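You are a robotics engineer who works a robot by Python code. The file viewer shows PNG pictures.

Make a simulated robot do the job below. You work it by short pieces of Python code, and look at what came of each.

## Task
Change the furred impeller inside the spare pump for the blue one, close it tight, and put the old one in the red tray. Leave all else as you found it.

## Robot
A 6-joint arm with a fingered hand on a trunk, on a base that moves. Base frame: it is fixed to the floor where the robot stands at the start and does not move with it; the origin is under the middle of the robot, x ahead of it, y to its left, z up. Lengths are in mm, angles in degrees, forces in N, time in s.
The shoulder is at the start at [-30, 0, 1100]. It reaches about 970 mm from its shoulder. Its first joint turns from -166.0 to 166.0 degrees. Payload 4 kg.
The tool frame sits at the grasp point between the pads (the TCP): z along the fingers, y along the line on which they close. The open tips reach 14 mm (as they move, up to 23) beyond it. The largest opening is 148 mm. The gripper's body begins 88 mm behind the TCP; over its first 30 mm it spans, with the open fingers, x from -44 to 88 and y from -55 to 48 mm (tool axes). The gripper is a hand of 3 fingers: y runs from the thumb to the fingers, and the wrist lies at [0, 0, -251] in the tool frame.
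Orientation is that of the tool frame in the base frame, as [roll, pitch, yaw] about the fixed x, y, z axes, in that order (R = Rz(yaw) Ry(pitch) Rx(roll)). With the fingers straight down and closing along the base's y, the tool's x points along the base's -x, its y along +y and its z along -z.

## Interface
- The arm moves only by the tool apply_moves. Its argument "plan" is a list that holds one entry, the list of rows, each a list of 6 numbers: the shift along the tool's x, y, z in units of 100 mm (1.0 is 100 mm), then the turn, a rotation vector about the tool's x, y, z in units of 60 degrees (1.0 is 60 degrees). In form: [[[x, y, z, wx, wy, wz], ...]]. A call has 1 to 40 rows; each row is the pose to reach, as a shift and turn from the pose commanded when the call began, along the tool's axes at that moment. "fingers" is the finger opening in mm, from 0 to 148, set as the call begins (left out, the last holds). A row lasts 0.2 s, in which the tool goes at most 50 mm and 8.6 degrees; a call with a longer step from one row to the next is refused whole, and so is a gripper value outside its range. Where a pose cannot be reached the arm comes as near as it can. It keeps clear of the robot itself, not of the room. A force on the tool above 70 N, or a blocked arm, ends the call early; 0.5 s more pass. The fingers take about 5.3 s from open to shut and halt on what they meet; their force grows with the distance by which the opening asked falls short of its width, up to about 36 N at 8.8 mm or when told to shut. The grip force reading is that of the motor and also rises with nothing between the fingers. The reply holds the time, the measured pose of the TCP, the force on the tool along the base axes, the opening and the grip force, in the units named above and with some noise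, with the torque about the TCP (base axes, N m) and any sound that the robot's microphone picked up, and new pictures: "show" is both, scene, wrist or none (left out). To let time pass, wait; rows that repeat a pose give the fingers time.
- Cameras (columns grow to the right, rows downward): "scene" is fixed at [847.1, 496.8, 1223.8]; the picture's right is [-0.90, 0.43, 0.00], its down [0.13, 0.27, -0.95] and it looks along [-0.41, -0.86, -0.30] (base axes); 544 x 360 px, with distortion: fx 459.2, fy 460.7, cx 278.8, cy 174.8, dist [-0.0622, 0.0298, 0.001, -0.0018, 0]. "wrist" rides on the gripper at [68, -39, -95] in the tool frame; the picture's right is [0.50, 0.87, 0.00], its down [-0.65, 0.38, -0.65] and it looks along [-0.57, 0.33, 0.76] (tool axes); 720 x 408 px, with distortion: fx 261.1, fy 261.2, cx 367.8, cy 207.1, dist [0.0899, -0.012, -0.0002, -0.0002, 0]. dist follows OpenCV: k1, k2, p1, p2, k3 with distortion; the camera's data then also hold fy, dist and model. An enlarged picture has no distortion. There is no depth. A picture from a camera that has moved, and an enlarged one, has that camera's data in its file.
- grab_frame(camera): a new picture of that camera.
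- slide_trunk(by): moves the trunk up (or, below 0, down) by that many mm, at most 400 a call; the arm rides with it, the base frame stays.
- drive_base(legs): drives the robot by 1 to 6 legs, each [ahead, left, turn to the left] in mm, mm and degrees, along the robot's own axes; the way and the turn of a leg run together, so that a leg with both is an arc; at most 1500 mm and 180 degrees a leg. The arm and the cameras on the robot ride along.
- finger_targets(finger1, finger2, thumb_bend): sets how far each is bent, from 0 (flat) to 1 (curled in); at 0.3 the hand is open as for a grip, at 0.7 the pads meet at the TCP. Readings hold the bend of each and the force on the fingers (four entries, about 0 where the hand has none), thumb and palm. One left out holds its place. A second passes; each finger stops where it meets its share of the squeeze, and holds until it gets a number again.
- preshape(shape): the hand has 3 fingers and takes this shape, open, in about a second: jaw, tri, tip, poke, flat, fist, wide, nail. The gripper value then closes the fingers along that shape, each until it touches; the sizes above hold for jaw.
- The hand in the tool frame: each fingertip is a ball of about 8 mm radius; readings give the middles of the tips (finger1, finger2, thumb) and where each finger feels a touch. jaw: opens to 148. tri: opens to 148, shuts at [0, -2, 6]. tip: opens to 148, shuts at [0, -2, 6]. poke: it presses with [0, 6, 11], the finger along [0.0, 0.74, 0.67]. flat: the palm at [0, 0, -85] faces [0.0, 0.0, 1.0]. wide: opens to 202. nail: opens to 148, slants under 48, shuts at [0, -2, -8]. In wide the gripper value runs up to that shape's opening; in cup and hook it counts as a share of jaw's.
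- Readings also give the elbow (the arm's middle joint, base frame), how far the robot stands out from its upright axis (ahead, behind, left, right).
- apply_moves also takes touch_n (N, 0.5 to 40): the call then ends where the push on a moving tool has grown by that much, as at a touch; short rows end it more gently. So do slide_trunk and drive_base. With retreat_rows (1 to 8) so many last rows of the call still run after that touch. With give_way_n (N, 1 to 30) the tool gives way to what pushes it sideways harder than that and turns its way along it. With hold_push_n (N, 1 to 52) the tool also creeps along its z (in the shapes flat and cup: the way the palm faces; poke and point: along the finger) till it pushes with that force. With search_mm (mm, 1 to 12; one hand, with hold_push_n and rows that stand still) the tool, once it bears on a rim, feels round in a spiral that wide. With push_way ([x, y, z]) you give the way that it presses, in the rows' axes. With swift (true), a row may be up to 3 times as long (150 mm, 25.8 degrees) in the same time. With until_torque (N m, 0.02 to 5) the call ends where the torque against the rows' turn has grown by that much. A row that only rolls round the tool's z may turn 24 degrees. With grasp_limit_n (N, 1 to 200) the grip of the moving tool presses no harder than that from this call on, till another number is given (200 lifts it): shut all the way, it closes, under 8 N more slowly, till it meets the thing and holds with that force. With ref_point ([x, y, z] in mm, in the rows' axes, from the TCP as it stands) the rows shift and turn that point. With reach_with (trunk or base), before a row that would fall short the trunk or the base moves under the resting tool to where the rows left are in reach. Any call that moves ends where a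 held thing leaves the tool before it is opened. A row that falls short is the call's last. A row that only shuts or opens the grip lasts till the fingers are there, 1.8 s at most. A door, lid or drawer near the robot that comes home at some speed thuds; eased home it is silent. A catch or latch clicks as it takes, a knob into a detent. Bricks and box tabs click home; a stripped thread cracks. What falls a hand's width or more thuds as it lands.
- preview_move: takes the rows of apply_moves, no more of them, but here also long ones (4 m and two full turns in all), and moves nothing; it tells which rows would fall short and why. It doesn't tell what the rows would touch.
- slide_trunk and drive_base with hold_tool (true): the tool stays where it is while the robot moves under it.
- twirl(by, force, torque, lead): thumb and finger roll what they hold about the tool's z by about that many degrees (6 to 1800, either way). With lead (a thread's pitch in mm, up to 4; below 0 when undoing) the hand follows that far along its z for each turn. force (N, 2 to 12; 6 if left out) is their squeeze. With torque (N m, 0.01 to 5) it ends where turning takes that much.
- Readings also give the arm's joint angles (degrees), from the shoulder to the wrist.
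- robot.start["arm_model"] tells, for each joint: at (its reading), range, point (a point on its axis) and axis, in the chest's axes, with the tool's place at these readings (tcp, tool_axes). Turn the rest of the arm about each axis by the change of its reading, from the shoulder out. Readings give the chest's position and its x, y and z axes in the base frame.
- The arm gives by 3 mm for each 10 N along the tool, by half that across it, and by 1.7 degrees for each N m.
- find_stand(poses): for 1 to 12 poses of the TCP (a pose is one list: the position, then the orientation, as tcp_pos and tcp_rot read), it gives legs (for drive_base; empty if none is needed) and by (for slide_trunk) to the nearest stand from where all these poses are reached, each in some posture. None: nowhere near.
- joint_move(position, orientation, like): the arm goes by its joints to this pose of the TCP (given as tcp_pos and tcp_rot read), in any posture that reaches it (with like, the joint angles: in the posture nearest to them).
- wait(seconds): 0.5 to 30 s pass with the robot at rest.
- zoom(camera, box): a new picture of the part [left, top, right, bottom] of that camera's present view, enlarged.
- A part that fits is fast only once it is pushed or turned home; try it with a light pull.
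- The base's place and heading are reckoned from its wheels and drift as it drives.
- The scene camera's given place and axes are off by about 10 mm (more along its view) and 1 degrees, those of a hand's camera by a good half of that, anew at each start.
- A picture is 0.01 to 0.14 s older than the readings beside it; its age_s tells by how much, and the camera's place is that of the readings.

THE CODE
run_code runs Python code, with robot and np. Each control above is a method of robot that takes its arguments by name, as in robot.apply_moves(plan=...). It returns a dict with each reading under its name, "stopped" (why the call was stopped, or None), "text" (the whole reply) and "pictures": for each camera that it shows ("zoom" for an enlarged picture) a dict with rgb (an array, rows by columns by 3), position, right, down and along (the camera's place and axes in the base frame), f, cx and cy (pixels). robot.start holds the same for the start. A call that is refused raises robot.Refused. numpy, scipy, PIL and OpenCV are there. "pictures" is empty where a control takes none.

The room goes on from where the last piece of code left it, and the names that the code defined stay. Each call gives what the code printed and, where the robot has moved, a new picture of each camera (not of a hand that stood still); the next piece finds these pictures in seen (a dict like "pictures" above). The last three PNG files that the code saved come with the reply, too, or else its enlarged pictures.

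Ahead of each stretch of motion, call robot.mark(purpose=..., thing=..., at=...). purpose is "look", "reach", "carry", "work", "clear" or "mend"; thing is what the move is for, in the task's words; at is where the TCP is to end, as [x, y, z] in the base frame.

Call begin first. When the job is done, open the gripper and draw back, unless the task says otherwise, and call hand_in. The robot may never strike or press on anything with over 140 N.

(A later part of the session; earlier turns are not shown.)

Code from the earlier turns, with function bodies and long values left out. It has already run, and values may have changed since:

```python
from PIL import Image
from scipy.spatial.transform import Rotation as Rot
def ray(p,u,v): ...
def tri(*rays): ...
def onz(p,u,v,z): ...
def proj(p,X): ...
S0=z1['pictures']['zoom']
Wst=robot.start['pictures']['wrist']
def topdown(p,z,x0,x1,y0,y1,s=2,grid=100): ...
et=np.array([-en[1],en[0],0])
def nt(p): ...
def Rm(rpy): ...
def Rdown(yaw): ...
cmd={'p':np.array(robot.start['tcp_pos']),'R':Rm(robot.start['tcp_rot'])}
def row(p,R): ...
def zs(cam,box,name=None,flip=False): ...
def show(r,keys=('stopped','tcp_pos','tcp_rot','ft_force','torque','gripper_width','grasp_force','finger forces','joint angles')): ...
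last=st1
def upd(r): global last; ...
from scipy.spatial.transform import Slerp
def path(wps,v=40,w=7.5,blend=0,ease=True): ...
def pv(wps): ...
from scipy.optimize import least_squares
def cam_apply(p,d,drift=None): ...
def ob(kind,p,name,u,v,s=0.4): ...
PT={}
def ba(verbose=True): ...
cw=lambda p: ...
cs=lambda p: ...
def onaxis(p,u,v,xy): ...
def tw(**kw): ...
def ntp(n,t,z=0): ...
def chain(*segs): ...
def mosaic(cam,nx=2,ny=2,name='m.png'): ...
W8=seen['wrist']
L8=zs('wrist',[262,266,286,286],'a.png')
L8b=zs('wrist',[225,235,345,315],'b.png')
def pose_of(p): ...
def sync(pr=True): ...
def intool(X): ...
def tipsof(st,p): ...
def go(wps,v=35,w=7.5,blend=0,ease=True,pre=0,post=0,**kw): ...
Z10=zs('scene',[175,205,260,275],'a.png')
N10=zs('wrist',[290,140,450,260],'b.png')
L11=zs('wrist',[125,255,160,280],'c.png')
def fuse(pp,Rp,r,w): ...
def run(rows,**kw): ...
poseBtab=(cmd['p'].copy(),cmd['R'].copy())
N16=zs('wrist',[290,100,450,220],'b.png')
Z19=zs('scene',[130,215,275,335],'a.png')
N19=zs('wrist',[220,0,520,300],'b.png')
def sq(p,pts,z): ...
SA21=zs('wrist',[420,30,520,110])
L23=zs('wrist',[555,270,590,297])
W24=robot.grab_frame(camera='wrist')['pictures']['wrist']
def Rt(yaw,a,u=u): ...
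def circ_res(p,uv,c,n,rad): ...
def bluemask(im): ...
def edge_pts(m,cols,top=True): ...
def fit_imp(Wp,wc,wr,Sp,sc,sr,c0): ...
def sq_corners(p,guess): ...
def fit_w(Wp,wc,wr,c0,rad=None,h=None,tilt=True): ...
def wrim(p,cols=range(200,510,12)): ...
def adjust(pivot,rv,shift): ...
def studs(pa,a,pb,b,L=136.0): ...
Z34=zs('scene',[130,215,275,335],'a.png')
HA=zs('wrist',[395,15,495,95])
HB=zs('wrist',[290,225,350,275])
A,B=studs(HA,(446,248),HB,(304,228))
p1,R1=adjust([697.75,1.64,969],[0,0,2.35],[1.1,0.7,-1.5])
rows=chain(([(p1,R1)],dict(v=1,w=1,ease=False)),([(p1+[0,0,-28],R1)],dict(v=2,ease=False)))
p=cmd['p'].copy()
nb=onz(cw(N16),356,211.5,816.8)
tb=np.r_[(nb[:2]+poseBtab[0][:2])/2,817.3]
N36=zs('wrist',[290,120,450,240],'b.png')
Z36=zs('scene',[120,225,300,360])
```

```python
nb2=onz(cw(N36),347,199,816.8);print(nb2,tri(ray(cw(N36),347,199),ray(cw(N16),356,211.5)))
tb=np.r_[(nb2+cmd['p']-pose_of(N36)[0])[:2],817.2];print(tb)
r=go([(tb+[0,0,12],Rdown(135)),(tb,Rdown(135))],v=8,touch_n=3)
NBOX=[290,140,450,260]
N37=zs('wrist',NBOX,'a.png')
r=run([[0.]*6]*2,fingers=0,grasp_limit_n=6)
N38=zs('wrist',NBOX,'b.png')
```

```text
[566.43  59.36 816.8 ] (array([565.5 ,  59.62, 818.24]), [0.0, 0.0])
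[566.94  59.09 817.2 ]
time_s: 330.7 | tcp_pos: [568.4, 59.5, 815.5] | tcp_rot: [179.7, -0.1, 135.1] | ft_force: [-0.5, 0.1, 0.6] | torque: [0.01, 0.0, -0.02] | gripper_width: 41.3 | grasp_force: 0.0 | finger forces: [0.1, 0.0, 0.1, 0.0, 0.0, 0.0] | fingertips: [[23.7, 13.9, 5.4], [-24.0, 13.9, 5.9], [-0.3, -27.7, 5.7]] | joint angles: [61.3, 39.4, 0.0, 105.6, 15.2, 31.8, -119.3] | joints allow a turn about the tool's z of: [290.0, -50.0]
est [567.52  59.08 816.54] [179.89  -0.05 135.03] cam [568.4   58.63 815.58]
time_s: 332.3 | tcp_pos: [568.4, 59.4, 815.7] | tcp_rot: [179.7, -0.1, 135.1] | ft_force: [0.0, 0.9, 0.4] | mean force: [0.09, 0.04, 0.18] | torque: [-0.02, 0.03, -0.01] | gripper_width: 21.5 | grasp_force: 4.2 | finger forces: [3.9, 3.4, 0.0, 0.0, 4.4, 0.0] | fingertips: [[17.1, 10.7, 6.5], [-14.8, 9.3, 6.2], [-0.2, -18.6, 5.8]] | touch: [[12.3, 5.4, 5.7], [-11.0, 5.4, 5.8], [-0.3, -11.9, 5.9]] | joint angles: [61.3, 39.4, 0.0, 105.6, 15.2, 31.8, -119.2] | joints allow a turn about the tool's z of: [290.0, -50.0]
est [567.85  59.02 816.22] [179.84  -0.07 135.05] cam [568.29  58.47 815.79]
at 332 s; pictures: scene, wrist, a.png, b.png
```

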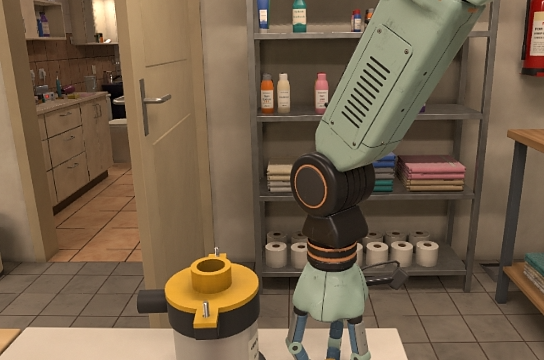

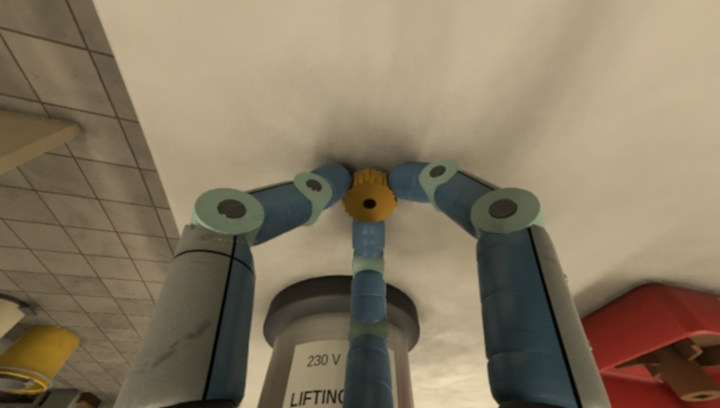

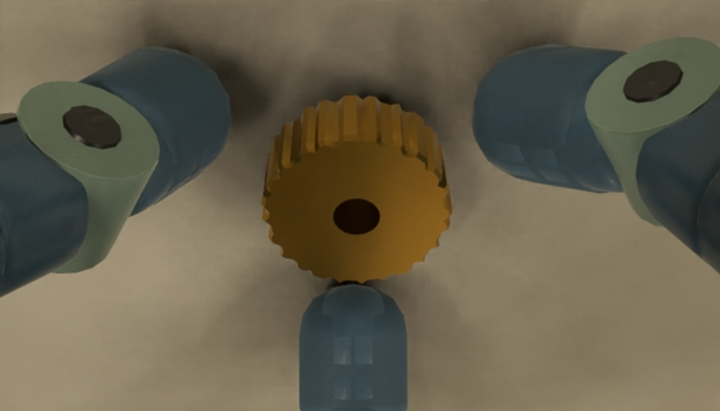

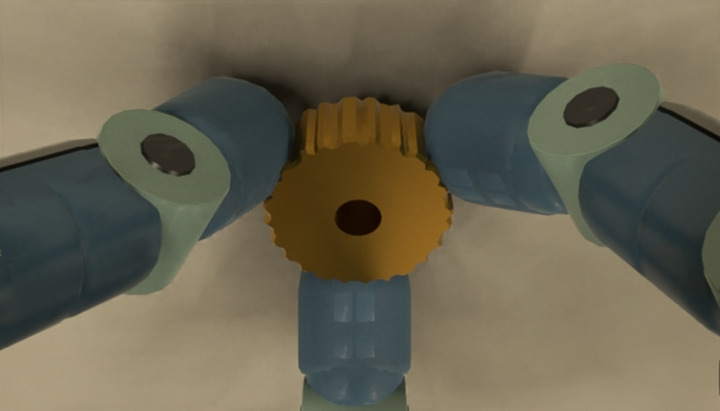

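```python
sB=np.array([672,-60.3,959.5]);p=cmd['p'].copy()
robot.mark(purpose='carry',thing='far nut of the pump cover',at=[672,-60.3,964])
r=go([(p+[0,0,16],None)],v=4,ease=False,grasp_limit_n=6)
N39=zs('wrist',NBOX,'c.png')
ff=r['finger forces']
if min(ff[0],ff[1],ff[4])>3 and not r['stopped']:
    r=go([([p[0],p[1],998],None),([sB[0]-6,sB[1]+3,1000],None),([sB[0],sB[1],982],None)],v=20,blend=0.8,grasp_limit_n=6)
N40=zs('wrist',[290,125,450,245],'b.png');Z40=zs('scene',[185,215,250,265],'a.png')
```

```text
time_s: 333.5 | tcp_pos: [567.3, 58.5, 832.7] | tcp_rot: [179.7, -0.1, 135.1] | ft_force: [0.1, 0.2, 0.0] | torque: [0.03, 0.02, 0.0] | gripper_width: 21.5 | grasp_force: 4.6 | finger forces: [3.8, 3.3, 0.0, 0.0, 4.5, 0.0] | fingertips: [[17.1, 10.7, 6.5], [-15.8, 9.0, 5.7], [-0.2, -18.6, 5.8]] | touch: [[12.9, 6.4, 6.5], [-10.9, 4.6, 5.6], [0.3, -12.7, 6.7]] | joint angles: [61.5, 37.4, 0.0, 105.8, 14.5, 33.6, -118.7] | joints allow a turn about the tool's z of: [290.0, -50.0]
est [567.6   58.89 832.32] [179.79  -0.07 135.06] cam [567.14  58.89 832.22]
time_s: 337.8 | tcp_pos: [672.9, -59.8, 983.8] | tcp_rot: [179.7, -0.2, 135.1] | ft_force: [-0.8, 0.5, -0.2] | torque: [0.0, 0.03, 0.01] | gripper_width: 21.1 | grasp_force: 4.3 | finger forces: [3.7, 3.0, 0.1, 0.1, 4.5, 0.0] | fingertips: [[17.8, 9.4, 5.6], [-15.8, 9.0, 5.7], [0.0, -18.5, 5.8]] | touch: [[14.5, 5.4, 6.1], [-11.2, 5.3, 6.1], [-0.2, -12.5, 5.9]] | joint angles: [60.2, 45.6, 0.0, 58.8, 8.3, 71.6, -107.8] | joints allow a turn about the tool's z of: [280.0, -60.0]
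est [672.28 -59.94 982.38] [179.76  -0.14 135.06] cam [672.52 -59.01 982.09]
at 338 s; pictures: scene, wrist, c.png, b.png, a.png
```

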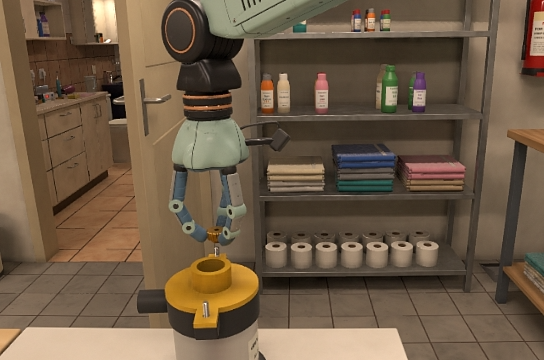

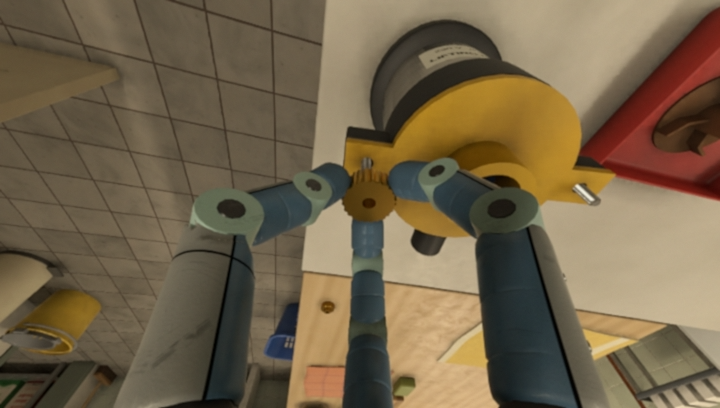

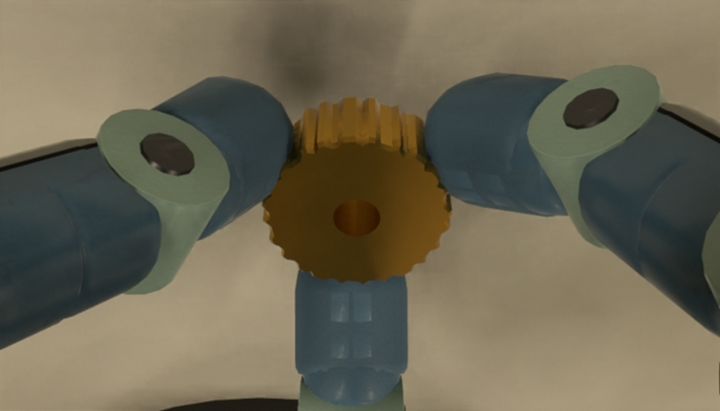

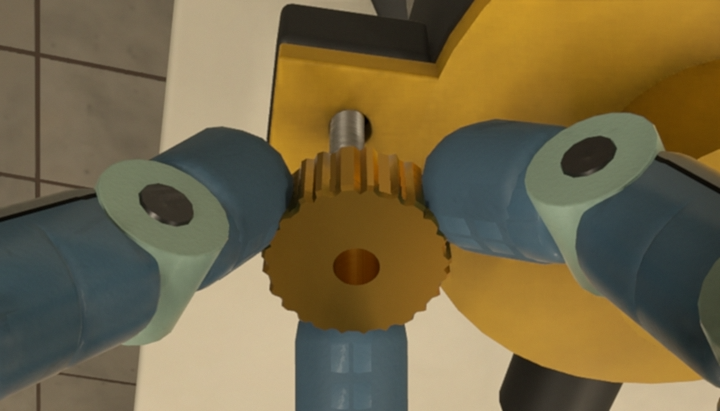

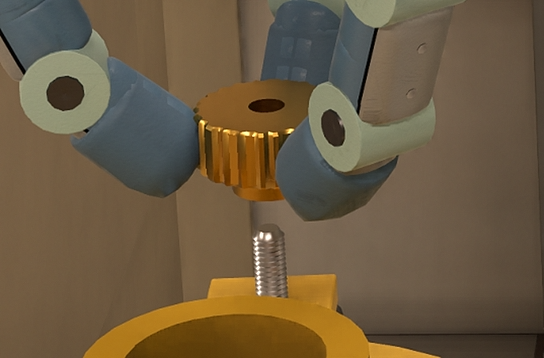

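```python
def xy2(r1,r2):
    (o1,d1),(o2,d2)=r1,r2
    t=np.linalg.solve(np.stack([d1[:2],-d2[:2]],1),(o2-o1)[:2]);return o1+t[0]*d1,(o2+t[1]*d2)[2]
nt_=xy2(ray(cw(N40),356,267),ray(cs(Z40),266.5,105));st_=xy2(ray(cw(N40),347,135),ray(cs(Z40),268.5,227.5));print(nt_,st_)
L40=zs('wrist',[315,295,341,319],'a.png')
ob('w',L8,'lost',353,248,1.5);ob('w',L11,'lost',297,299,1.5);Image.fromarray(L23['rgb']).save('b.png')
```

```text
(array([671.45, -58.3 , 982.35]), np.float64(985.7062803613746)) (array([671.98, -59.81, 944.64]), np.float64(960.6180484356246))
at 338 s; pictures: a.png, b.png
```

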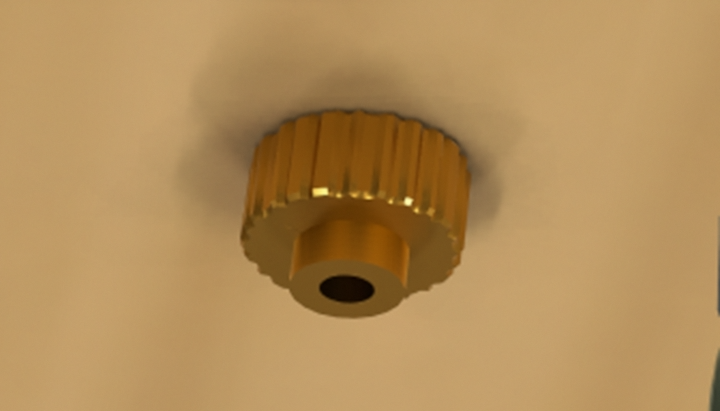

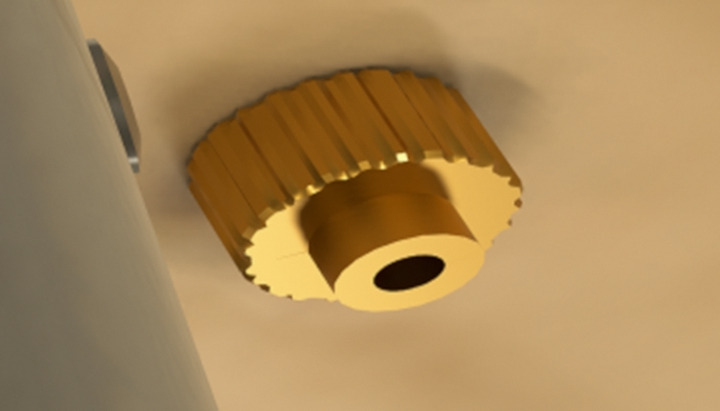

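```python
ob('w',L40,'lost',347,288,1.5);ob('w',L23,'lost',409,273,1.5)
p=cmd['p'].copy()
r=go([(p+[0.5,-1.5,-3],None),(p+[0.5,-1.5,-24],None)],v=1.5,ease=False,touch_n=2,grasp_limit_n=6)
N41=zs('wrist',[290,125,450,245],'b.png');Z41=zs('scene',[185,215,250,265],'a.png')
```

```text
time_s: 341.6 | tcp_pos: [672.9, -61.6, 963.3] | tcp_rot: [179.7, -0.1, 135.1] | ft_force: [0.9, -0.1, -1.8] | torque: [0.01, -0.01, 0.02] | gripper_width: 22.6 | grasp_force: 4.5 | finger forces: [4.0, 2.9, 0.1, 0.1, 4.9, 0.1] | fingertips: [[16.8, 10.3, 6.2], [-15.8, 9.0, 5.7], [0.0, -18.5, 5.8]] | touch: [[12.9, 6.4, 5.5], [-12.0, 5.6, 6.2], [-0.4, -13.4, 5.9]] | joint angles: [60.0, 46.9, 0.0, 59.9, 8.4, 69.2, -108.0] | joints allow a turn about the tool's z of: [280.0, -60.0] | stopped in row 16: the force on the tool changed by as much as was asked; the commanded pose now lies on the row's line, as far along as the tool got
est [672.75 -61.43 963.23] [179.7   -0.11 135.07] cam [672.6  -61.26 963.16]
at 342 s; pictures: scene, wrist, b.png, a.png
```

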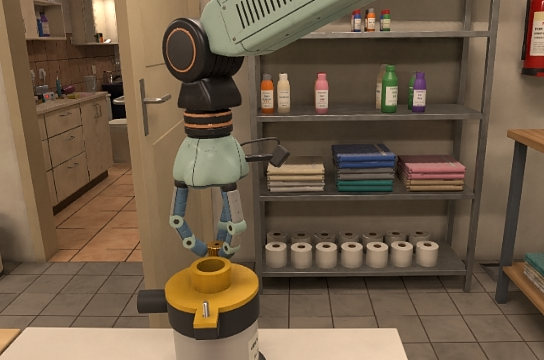

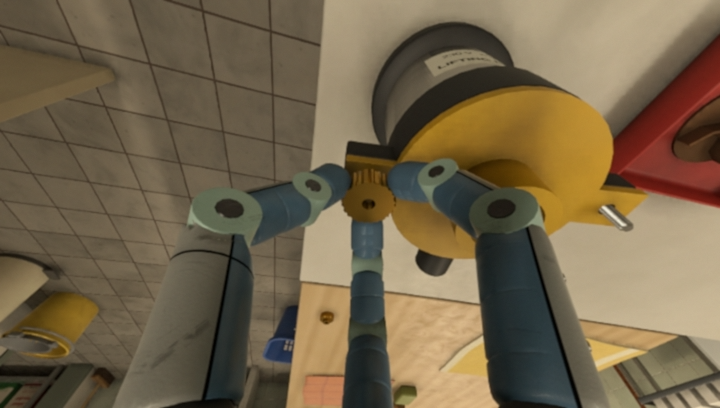

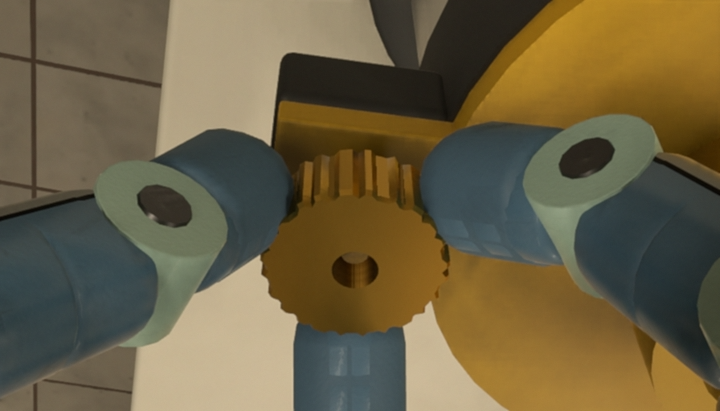

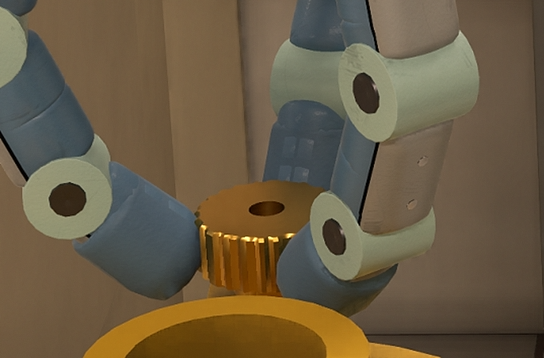

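```python
robot.mark(purpose='work',thing='far nut of the pump cover',at=[672,-61,960])
r=tw(by=1800,force=7,lead=1.0,torque=0.15);fuse(None,None,r,1)
N42=zs('wrist',NBOX,'b.png');Z42=zs('scene',[175,205,260,275],'a.png')
```

```text
stopped: the twist at the wrist rose to the torque asked for time_s: 424.5 | tcp_pos: [669.7, -61.3, 958.2] | tcp_rot: [-179.5, 0.1, -134.5] | ft_force: [0.1, -1.1, 0.8] | mean force: [-0.26, 0.37, 0.33] | torque: [0.05, 0.04, 0.02] | gripper_width: 28.9 | grasp_force: 0.0 | finger forces: [0.0, 0.7, 0.1, 0.0, 0.0, 0.0] | fingertips: [[15.4, 11.7, 5.3], [-17.0, 13.5, 4.7], [0.2, -22.0, 4.7]] | touch: [-, [-16.6, 7.8, 13.2], -] | fingers rolled: 1360.0 | strokes: 11 | stopped: the twist at the wrist rose to the torque asked for
est [670.54 -61.24 956.61] [-179.51    0.15 -134.52] cam [671.38 -61.17 955.02]
at 425 s; pictures: scene, wrist, b.png, a.png
```

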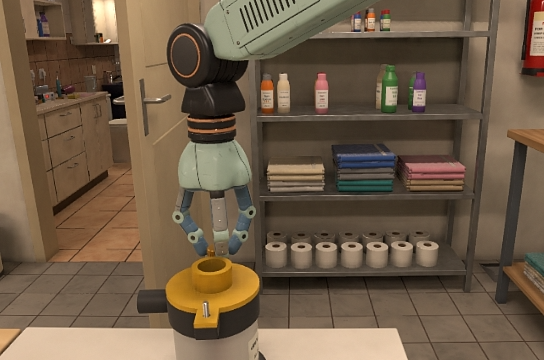

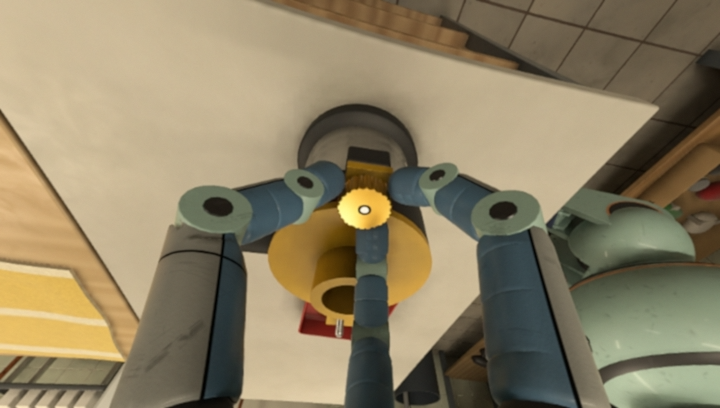

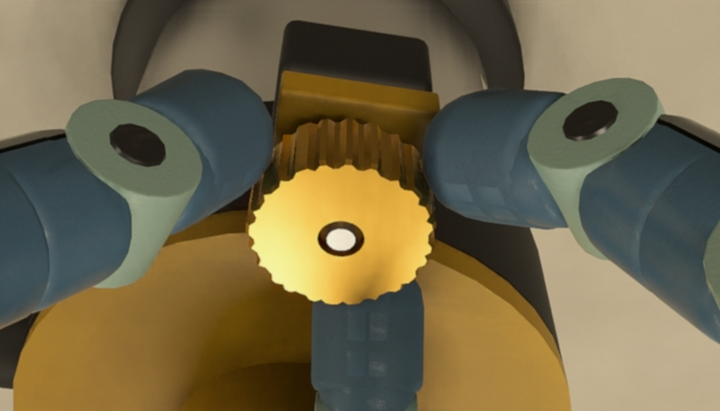

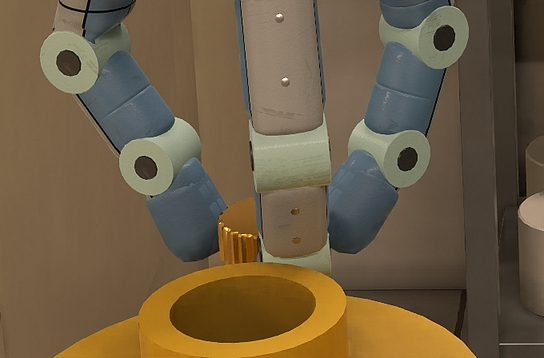

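```python
F42=zs('wrist',[335,182,395,236])
print(onz(cw(N42),341,238.5,959.4),onaxis(cw(N42),341,238.5,sB),last['joint angles'])
r=go([([671.8,-60.6,960.5],Rdown(-140))],v=3,ease=False)
r=run([[0.]*6]*3,fingers=0,grasp_limit_n=12)
FB=[330,170,406,235]
F43=zs('wrist',FB,'a.png');Z43=zs('scene',[195,230,240,262],'b.png')
```

```text
[672.86 -62.06 959.4 ] [673.28 -60.68 957.73] [60.1, 46.5, 0.0, 61.8, 8.6, 67.1, 161.1]
time_s: 425.4 | tcp_pos: [670.4, -61.6, 959.9] | tcp_rot: [180.0, 0.0, -140.0] | ft_force: [-0.6, -0.7, -0.3] | torque: [0.03, -0.01, 0.08] | gripper_width: 31.5 | grasp_force: 0.1 | finger forces: [0.1, 1.4, 0.1, 0.1, 0.0, 0.0] | fingertips: [[19.1, 11.9, 5.8], [-17.8, 12.2, 5.7], [-0.8, -23.2, 4.5]] | touch: [-, [-41.0, 21.9, -6.4], -] | joint angles: [59.9, 46.8, 0.0, 60.6, 8.2, 68.3, 167.1] | joints allow a turn about the tool's z of: [0.0, -340.0]
est [671.65 -60.79 960.46] [-179.98   -0.   -140.  ] cam [672.45 -60.55 960.92]
time_s: 426.7 | tcp_pos: [670.7, -59.2, 958.8] | tcp_rot: [180.0, 0.0, -139.8] | ft_force: [-0.3, 1.2, -0.6] | mean force: [-0.3, 0.07, 0.3] | torque: [0.06, -0.03, 0.02] | gripper_width: 20.9 | grasp_force: 8.5 | finger forces: [7.1, 8.2, 0.0, 0.1, 8.3, 0.0] | fingertips: [[15.3, 8.8, 6.1], [-16.7, 9.9, 6.0], [0.4, -17.2, 6.0]] | touch: [[10.8, 5.9, 6.0], [-12.3, 5.6, 6.3], [0.5, -12.6, 5.7]] | joint angles: [59.9, 46.7, 0.0, 60.7, 8.2, 68.3, 167.1] | joints allow a turn about the tool's z of: [0.0, -340.0]
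est [671.67 -60.64 959.98] [-179.97    0.01 -139.95] cam [672.69 -61.63 959.72]
at 427 s; pictures: scene, wrist, a.png, b.png
```

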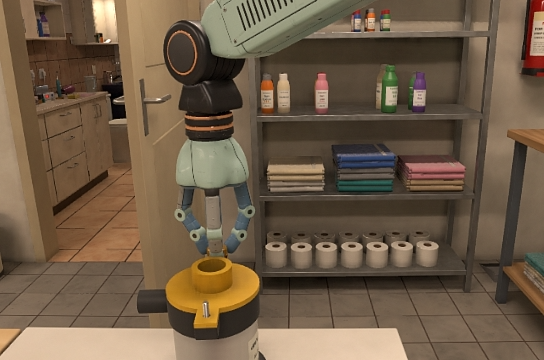

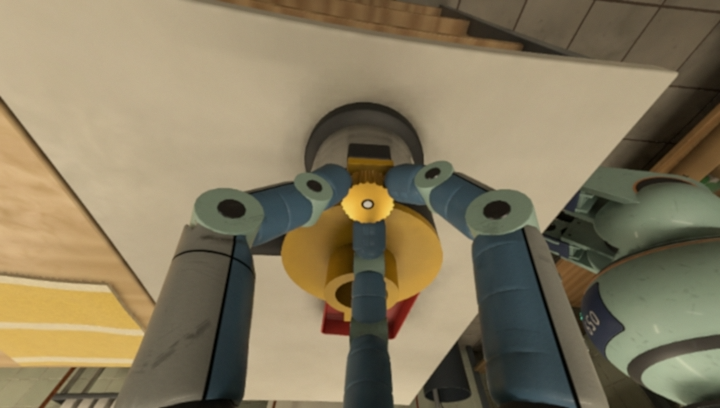

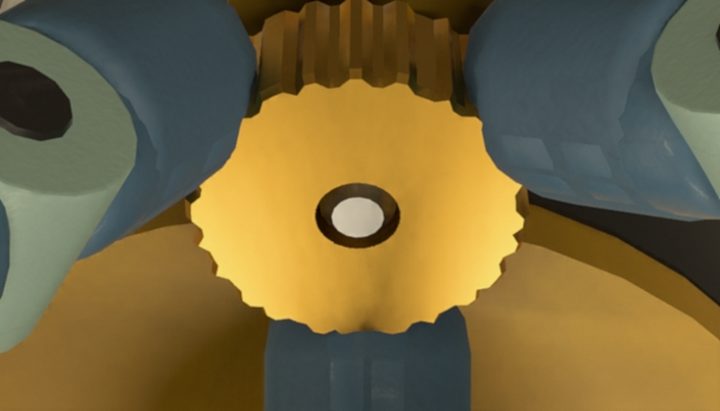

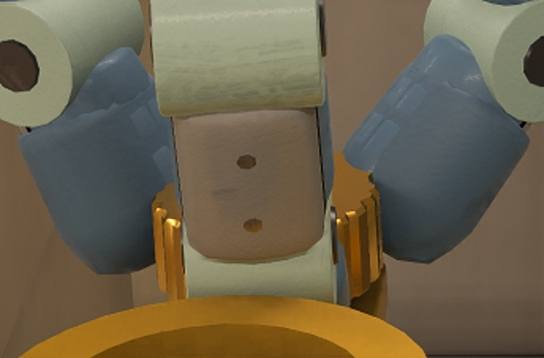

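```python
def roll_rows(deg,step,post=0):
    n=int(np.ceil(abs(deg)/step));rows=[[0,0,0,0,0,deg*(i+1)/n/60] for i in range(n)];return rows+[rows[-1]]*post
r=run([[0.]*6]*3+roll_rows(-88,22),fingers=30)
r=run([[0.]*6]*3,fingers=0,grasp_limit_n=12)
F44=zs('wrist',FB);Z44=zs('scene',[195,230,240,262]);P44=zs('scene',[120,225,300,360])
r=run(roll_rows(60,3),until_torque=0.2,grasp_limit_n=12)
F45=zs('wrist',FB);Z45=zs('scene',[195,230,240,262]);P45=zs('scene',[120,225,300,360])
def side(name,*ps): Image.fromarray(np.hstack([p['rgb'] for p in ps])).save(name)
side('a.png',F44,F45);side('b.png',Z44,Z45);side('c.png',P44,P45)
```

```text
time_s: 429.2 | tcp_pos: [670.3, -59.6, 959.0] | tcp_rot: [179.9, 0.1, -51.8] | ft_force: [0.0, -0.1, 0.0] | torque: [0.0, -0.03, 0.02] | gripper_width: 28.6 | grasp_force: 0.1 | finger forces: [0.0, 0.0, 0.1, 0.0, 0.0, 0.0] | fingertips: [[19.6, 12.6, 5.2], [-20.9, 12.6, 6.3], [0.1, -22.5, 6.4]] | joint angles: [59.9, 46.8, 0.0, 60.6, 8.0, 68.4, 79.1] | joints allow a turn about the tool's z of: [90.0, -250.0]
est [671.31 -60.47 959.46] [179.96   0.02 -51.92] cam [671.25 -60.81 958.36]
time_s: 430.5 | tcp_pos: [670.3, -59.4, 958.7] | tcp_rot: [179.9, 0.0, -52.1] | ft_force: [-0.3, 0.8, 0.2] | mean force: [0.1, 0.51, 0.24] | torque: [-0.01, 0.02, -0.01] | gripper_width: 20.4 | grasp_force: 7.7 | finger forces: [7.3, 7.8, 0.0, 0.0, 8.8, 0.0] | fingertips: [[15.7, 9.4, 5.8], [-15.9, 10.3, 5.5], [0.9, -18.8, 5.8]] | touch: [[10.8, 5.8, 5.8], [-12.2, 6.1, 6.3], [0.7, -12.5, 6.2]] | joint angles: [59.9, 46.8, 0.0, 60.6, 8.1, 68.4, 79.4] | joints allow a turn about the tool's z of: [90.0, -250.0]
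est [671.19 -60.19 959.23] [179.94   0.01 -52.01] cam [671.71 -60.13 959.06]
time_s: 436.1 | tcp_pos: [672.1, -58.3, 958.8] | tcp_rot: [179.7, 0.1, -92.0] | ft_force: [0.7, 1.3, 0.0] | torque: [-0.01, 0.01, 0.22] | gripper_width: 20.3 | grasp_force: 12.7 | finger forces: [13.3, 9.8, 0.2, 0.0, 13.4, 0.0] | fingertips: [[16.7, 7.3, 5.6], [-15.3, 9.5, 6.0], [0.2, -18.1, 6.0]] | touch: [[11.8, 6.1, 5.8], [-10.1, 6.9, 6.7], [2.1, -12.4, 6.3]] | joint angles: [59.8, 46.8, 0.0, 60.7, 8.1, 68.4, 119.4] | joints allow a turn about the tool's z of: [50.0, -290.0] | stopped in row 14: the torque grew by the amount asked; the commanded pose is now the measured one
est [671.93 -58.39 959.09] [179.74   0.11 -92.01] cam [671.77 -58.48 959.38]
at 436 s; pictures: scene, wrist, a.png, b.png, c.png
```

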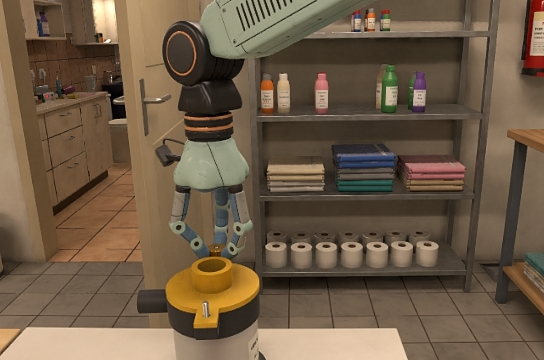

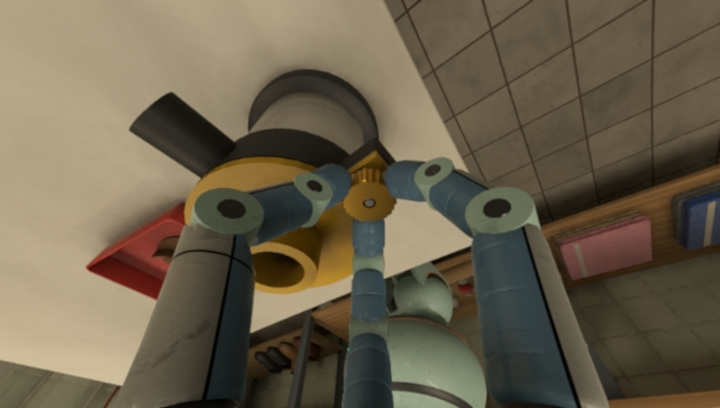

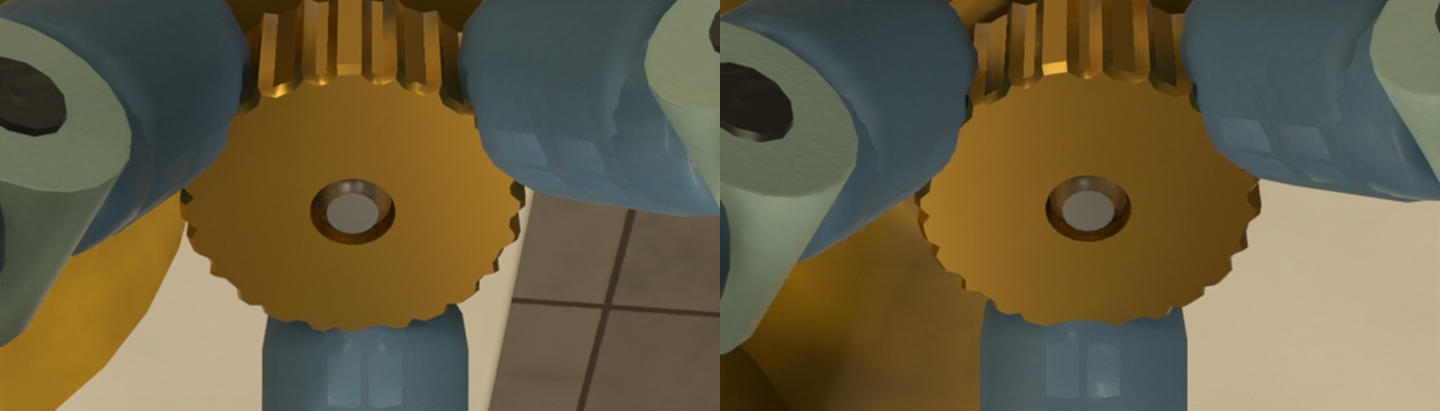

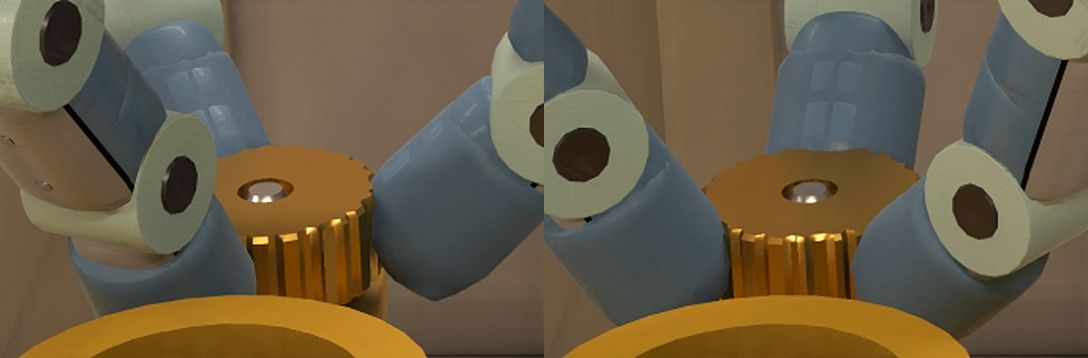

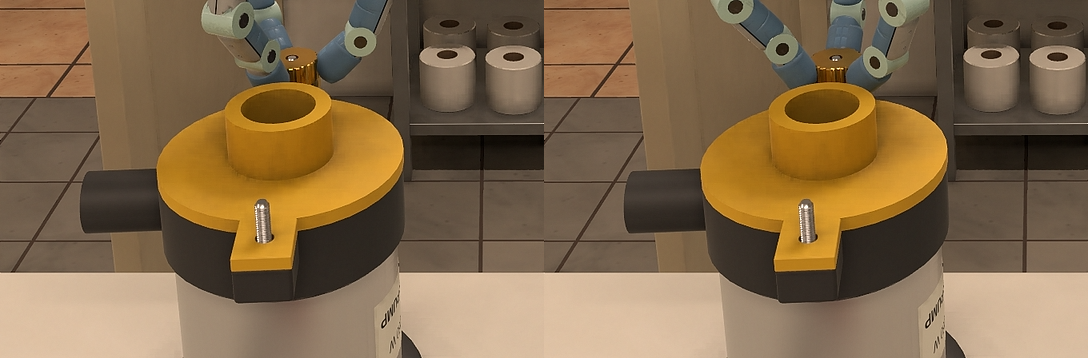

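```python
r=run(roll_rows(20,2),until_torque=0.12,grasp_limit_n=14)
F46=zs('wrist',FB);Z46=zs('scene',[195,230,240,262])
side('a.png',F45,F46);side('b.png',Z45,Z46)
import glob
f=sorted(glob.glob('**/005_zoom.png',recursive=True));print(f)
Zi=zs('scene',[175,235,255,290])
if f:
    ini=np.array(Image.open(f[0]).convert('RGB'))
    Image.fromarray(np.hstack([ini[40:140,215:360],Zi['rgb'][40:140,215:360]])).resize((1450,500),Image.BICUBIC).save('c.png')
```

```text
time_s: 440.5 | tcp_pos: [672.0, -61.2, 958.2] | tcp_rot: [179.7, 0.0, -111.9] | ft_force: [0.6, -2.2, -0.3] | torque: [0.08, -0.03, 0.21] | gripper_width: 20.9 | grasp_force: 13.8 | finger forces: [13.8, 14.1, 0.0, 0.0, 11.1, 0.0] | fingertips: [[15.9, 7.9, 5.2], [-15.0, 10.6, 6.2], [0.2, -17.7, 5.5]] | touch: [[10.7, 5.4, 5.0], [-11.8, 8.0, 6.1], [-1.2, -13.2, 5.1]] | joint angles: [59.8, 47.0, 0.0, 60.3, 8.0, 68.6, 139.3] | joints allow a turn about the tool's z of: [30.0, -310.0]
est [672.11 -59.46 958.81] [ 179.73   -0.   -111.99] cam [672.74 -60.92 958.59]
['pics/005_zoom.png']
at 440 s; pictures: scene, wrist, a.png, b.png, c.png
```

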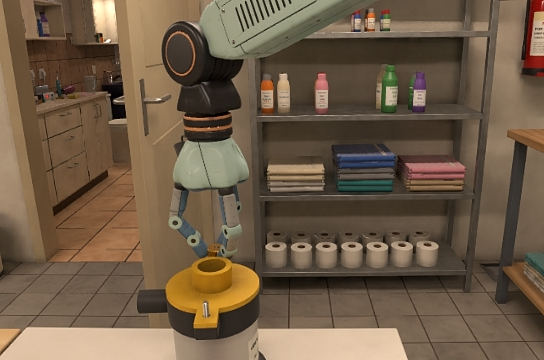

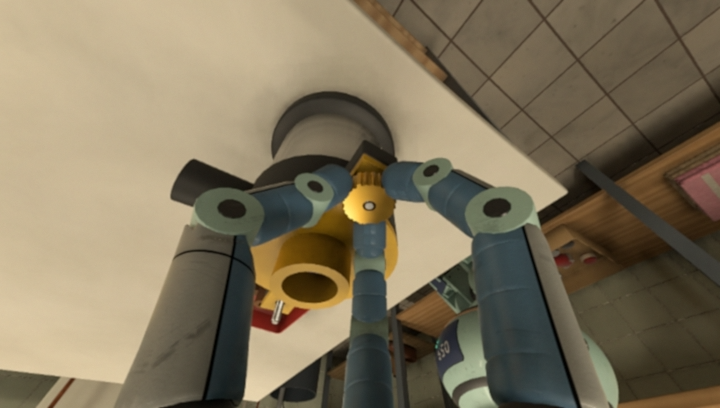

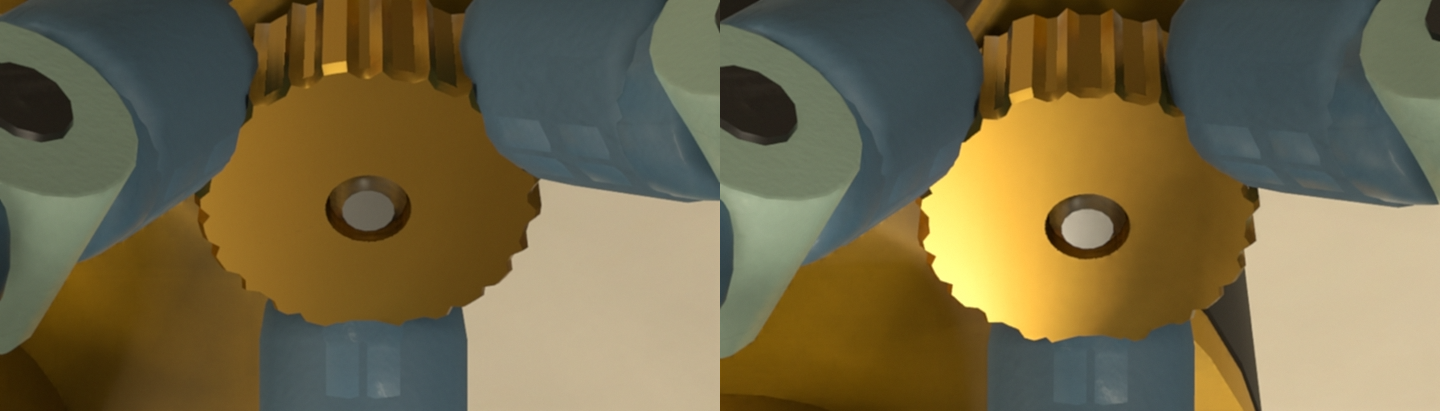

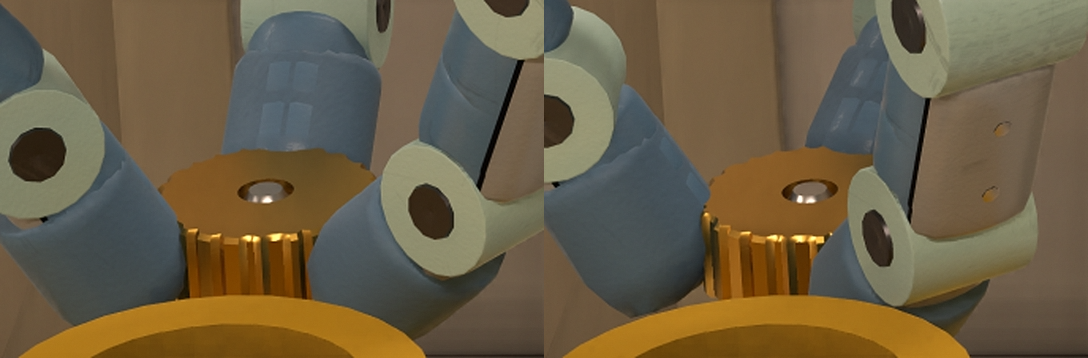

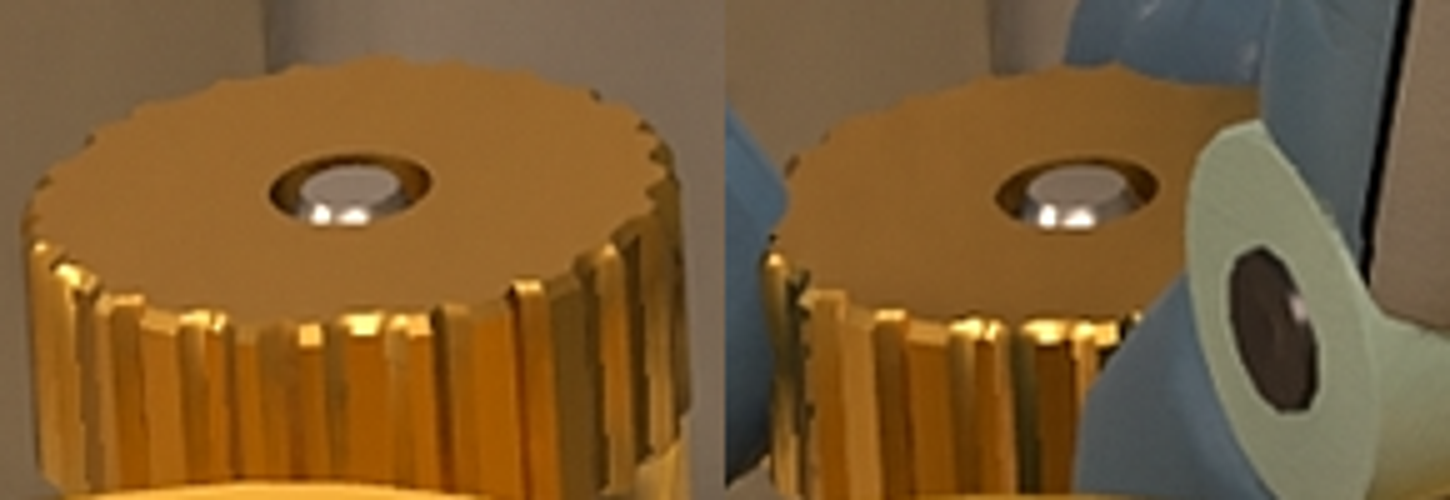

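```python
ba(False);print('lost',PT['lost'],nt(PT['lost']))
p=cmd['p'].copy()
robot.mark(purpose='clear',thing='far nut of the pump cover',at=[640,110,1130])
rows=[[0.]*6]*3+chain(([(p+[0,0,20],None)],dict(v=10,ease=False)),([(p+[0,0,55],Rdown(-100)),([640,110,1130],Rdown(45))],dict(v=30,w=8,blend=1)))
r=run(rows,fingers=31,grasp_limit_n=6)
W47=robot.grab_frame(camera='wrist')['pictures']['wrist']
ims=[topdown(cw(W),0,-700,1500,-1700,300,4,200) for W in (W47,W24,W8)]
Image.fromarray(np.hstack(ims)).save('a.png')
pc,Rc=pose_of(N10)
W10=dict(N10);W10.update(f=Wst['f'],fy=Wst['fy'],cx=Wst['cx'],cy=Wst['cy'],dist=Wst['dist'])
for nm,a,b,azf in (('f1 dist',(N10,657,78),(114,229),30),('f1 mid',(W10,528,203),(63,118),30),('th dist',(N10,86,122),(373,196),-90),('th mid',(W10,198,204),(431,104),-90)):
    X,e=tri(ray(cw(a[0]),*a[1:]),ray(cs(Z10),*b));X=Rc.T@(X-pc);print(nm,X,Rot.from_euler('z',-azf,degrees=True).apply(X),e)
```

```text
lost [1050.4  -245.83  816.72] (674, 43)
time_s: 447.1 | tcp_pos: [640.5, 109.6, 1129.4] | tcp_rot: [-179.9, -0.2, 44.6] | ft_force: [0.7, 0.5, -0.7] | torque: [0.0, -0.02, -0.02] | gripper_width: 29.8 | grasp_force: 0.2 | finger forces: [0.0, 0.1, 0.1, 0.0, 0.0, 0.0] | fingertips: [[20.3, 12.7, 6.4], [-20.1, 11.6, 6.3], [0.1, -22.7, 6.8]] | joint angles: [55.6, 12.7, 0.0, 88.9, 7.8, 73.6, -12.3] | joints allow a turn about the tool's z of: [180.0, -160.0]
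est [ 640.24  109.88 1129.94] [-179.98   -0.08   44.84] cam [ 640.71  109.78 1130.28]
f1 dist [ 43.12  15.72 -10.1 ] [ 45.2   -7.94 -10.1 ] [0.3, 0.3]
f1 mid [ 53.15  20.44 -42.71] [ 56.25  -8.87 -42.71] [0.1, 0.1]
th dist [  9.34 -39.11 -15.53] [ 39.11   9.34 -15.53] [0.5, 0.5]
th mid [  9.91 -57.51 -43.75] [ 57.51   9.91 -43.75] [0.7, 0.7]
at 447 s; pictures: scene, wrist, a.png
```

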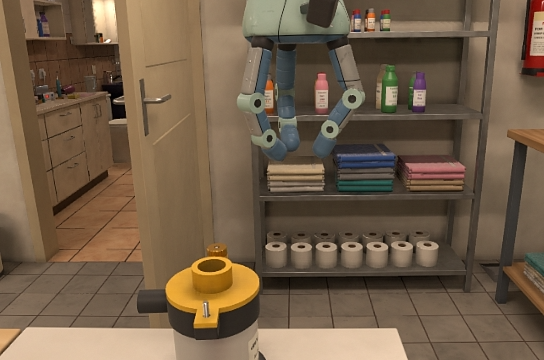

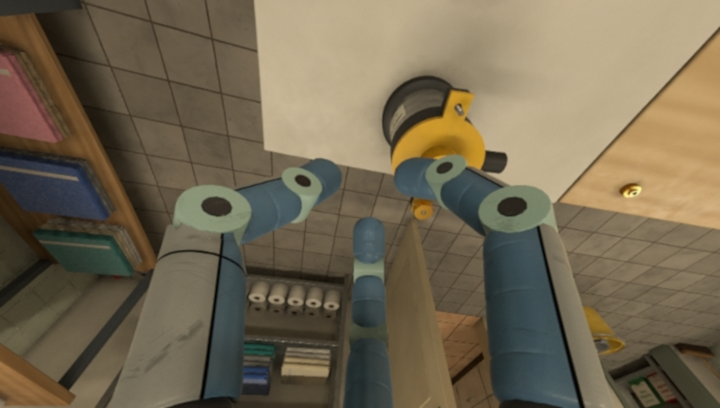

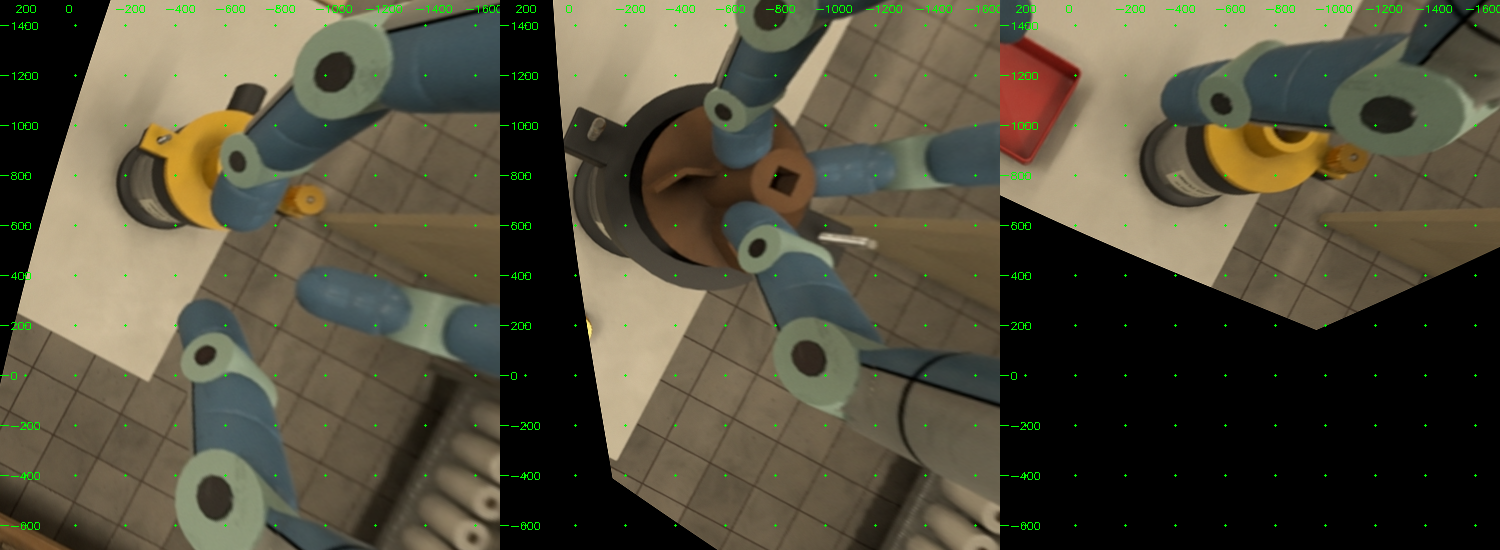

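```python
AM=robot.start['arm_model'];JI=[0,1,3,4,5,6]
def fk(q):
    R=np.eye(3);p=np.zeros(3)
    for i in JI:
        a=np.array(AM['axis'][i]);a=a/np.linalg.norm(a);c=np.array(AM['point'][i]);Q=Rot.from_rotvec(a*(q[i]-AM['at'][i]),degrees=True).as_matrix()
        p=p+R@(c-Q@c);R=R@Q
    return p+R@np.array(AM['tcp']),R@np.array(AM['tool_axes']).T
CA=np.array(last['chest axes']).T;CP=np.array(last['chest position']);base0=np.array(last['robot x, y, heading'][:2]+[0])
pp,RR=fk(last['joint angles']);print(CP+CA@pp,Rot.from_matrix(CA@RR).as_euler('xyz',degrees=True))
def ik(p,R,q0,cp):
    def f(x):
        q=np.array(q0,float);q[JI]=x;a,b=fk(q)
        return np.r_[cp+CA@a-p,Rot.from_matrix(R.T@CA@b).as_rotvec()*250]
    s=least_squares(f,np.array(q0,float)[JI]);q=np.array(q0,float);q[JI]=s.x;return q,np.linalg.norm(s.fun)
def simpath(poses,q0,cp,n=10):
    q=q0
    for (pa,Ra),(pb,Rb) in zip(poses[:-1],poses[1:]):
        sl=Slerp([0,1],Rot.from_matrix([Ra,Rb]));Q=[];E=0
        for s in np.linspace(0,1,n+1)[1:]:
            q,e=ik(pa+(pb-pa)*s,sl(s).as_matrix(),q,cp);Q.append(q);E=max(E,e)
        print(np.round(q[JI]),'min|q6|',np.abs(np.array(Q)[:,5]).min().round(),'err',round(E,1))
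    return q
E47=zs('wrist',[540,150,720,260],'a.png')
for W,pts in ((L8b,[(160,72),(283,405)]),):
    print([nt(onz(cw(W),*q,800.7)) for q in pts])
up=np.array([0,0,1.]);mT=np.array([0.866,-0.5,0]);kT=np.array([0.5,0.866,0])
def Rh(elev,roll,d=et):
    z=d*np.cos(np.radians(elev))+up*np.sin(np.radians(elev));m=up*np.cos(np.radians(elev))-d*np.sin(np.radians(elev))
    R=np.stack([m,np.cross(z,m),z],1)@np.stack([mT,kT,[0,0,1]],1).T
    return Rot.from_matrix(R).as_matrix()@Rot.from_euler('z',roll,degrees=True).as_matrix()
for sn,st_ in ((330,-340),(300,-400)):
    b=ntp(sn,st_);d=b-base0;print('stand',b)
    for sg in (1,-1):
        simpath([(cmd['p']+d,cmd['R']),(ntp(674,-30,900),Rh(-50,0)),(ntp(674,40,800),Rh(10,0)),(ntp(674,70,900),Rh(-10,0)),(ntp(674,70,900),Rh(-20,90*sg)),(ntp(674,70,900),Rh(-30,180*sg)),(ntp(674,70,820),Rh(-30,180*sg)),(ntp(674,70,850),Rh(-90,180*sg)),(np.array([727,64,990.]),Rdown(213))],last['joint angles'],CP+d);print()
```

```text
[ 641.09  109.35 1129.54] [-179.97   -0.23   44.65]
[(577, -8), (896, -14)]
stand [ 569.68 -430.76    0.  ]
[  3.  24. 124.  84.  37. -22.] min|q6| 37.0 err 0.0
[  5.  75.  99. 112. 102. -62.] min|q6| 43.0 err 0.0
[  2.  47. 117. 114.  77. -53.] min|q6| 77.0 err 0.0
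[  0.  40. 119. 112.  65.  42.] min|q6| 65.0 err 0.0
[ -2.  35. 119. 108.  53. 139.] min|q6| 53.0 err 0.0
[ -2.  47. 115. 113.  55. 130.] min|q6| 53.0 err 0.0
[-22.  39.  90.  -5.  43. 262.] min|q6| 21.0 err 0.0
[-72.  27.  94. -10.  56. 314.] min|q6| 42.0 err 0.0

[  3.  24. 124.  84.  37. -22.] min|q6| 37.0 err 0.0
[  5.  75.  99. 112. 102. -62.] min|q6| 43.0 err 0.0
[  2.  47. 117. 114.  77. -53.] min|q6| 77.0 err 0.0
[   0.   40.  119.  112.   65. -138.] min|q6| 65.0 err 0.0
[  -2.   35.  119.  108.   53. -221.] min|q6| 53.0 err 0.0
[  -2.   47.  115.  113.   55. -230.] min|q6| 53.0 err 0.0
[-22.  39.  90.  -5.  43. -98.] min|q6| 21.0 err 0.0
[-72.  27.  94. -10.  56. -46.] min|q6| 42.0 err 0.0

stand [ 515.71 -470.6     0.  ]
[ -2.  29. 113.  79.  35. -11.] min|q6| 35.0 err 0.0
[ -0.  76.  89. 118.  97. -54.] min|q6| 40.0 err 0.0
[ -3.  49. 106. 117.  72. -46.] min|q6| 72.0 err 0.0
[ -5.  44. 108. 113.  60.  49.] min|q6| 60.0 err 0.0
[ -6.  39. 107. 107.  48. 147.] min|q6| 48.0 err 0.0
[ -6.  50. 103. 112.  51. 139.] min|q6| 49.0 err 0.0
[-24.  48.  72.  -4.  53. 263.] min|q6| 24.0 err 0.0
[-68.  35.  80.  -9.  62. 309.] min|q6| 50.0 err 0.0

[ -2.  29. 113.  79.  35. -11.] min|q6| 35.0 err 0.0
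[ -0.  76.  89. 118.  97. -54.] min|q6| 40.0 err 0.0
[ -3.  49. 106. 117.  72. -46.] min|q6| 72.0 err 0.0
[  -5.   44.  108.  113.   60. -131.] min|q6| 60.0 err 0.0
[  -6.   39.  107.  107.   48. -213.] min|q6| 48.0 err 0.0
[  -6.   50.  103.  112.   51. -221.] min|q6| 49.0 err 0.0
[-24.  48.  72.  -4.  53. -97.] min|q6| 24.0 err 0.0
[-68.  35.  80.  -9.  62. -51.] min|q6| 50.0 err 0.0
at 447 s; pictures: a.png
```

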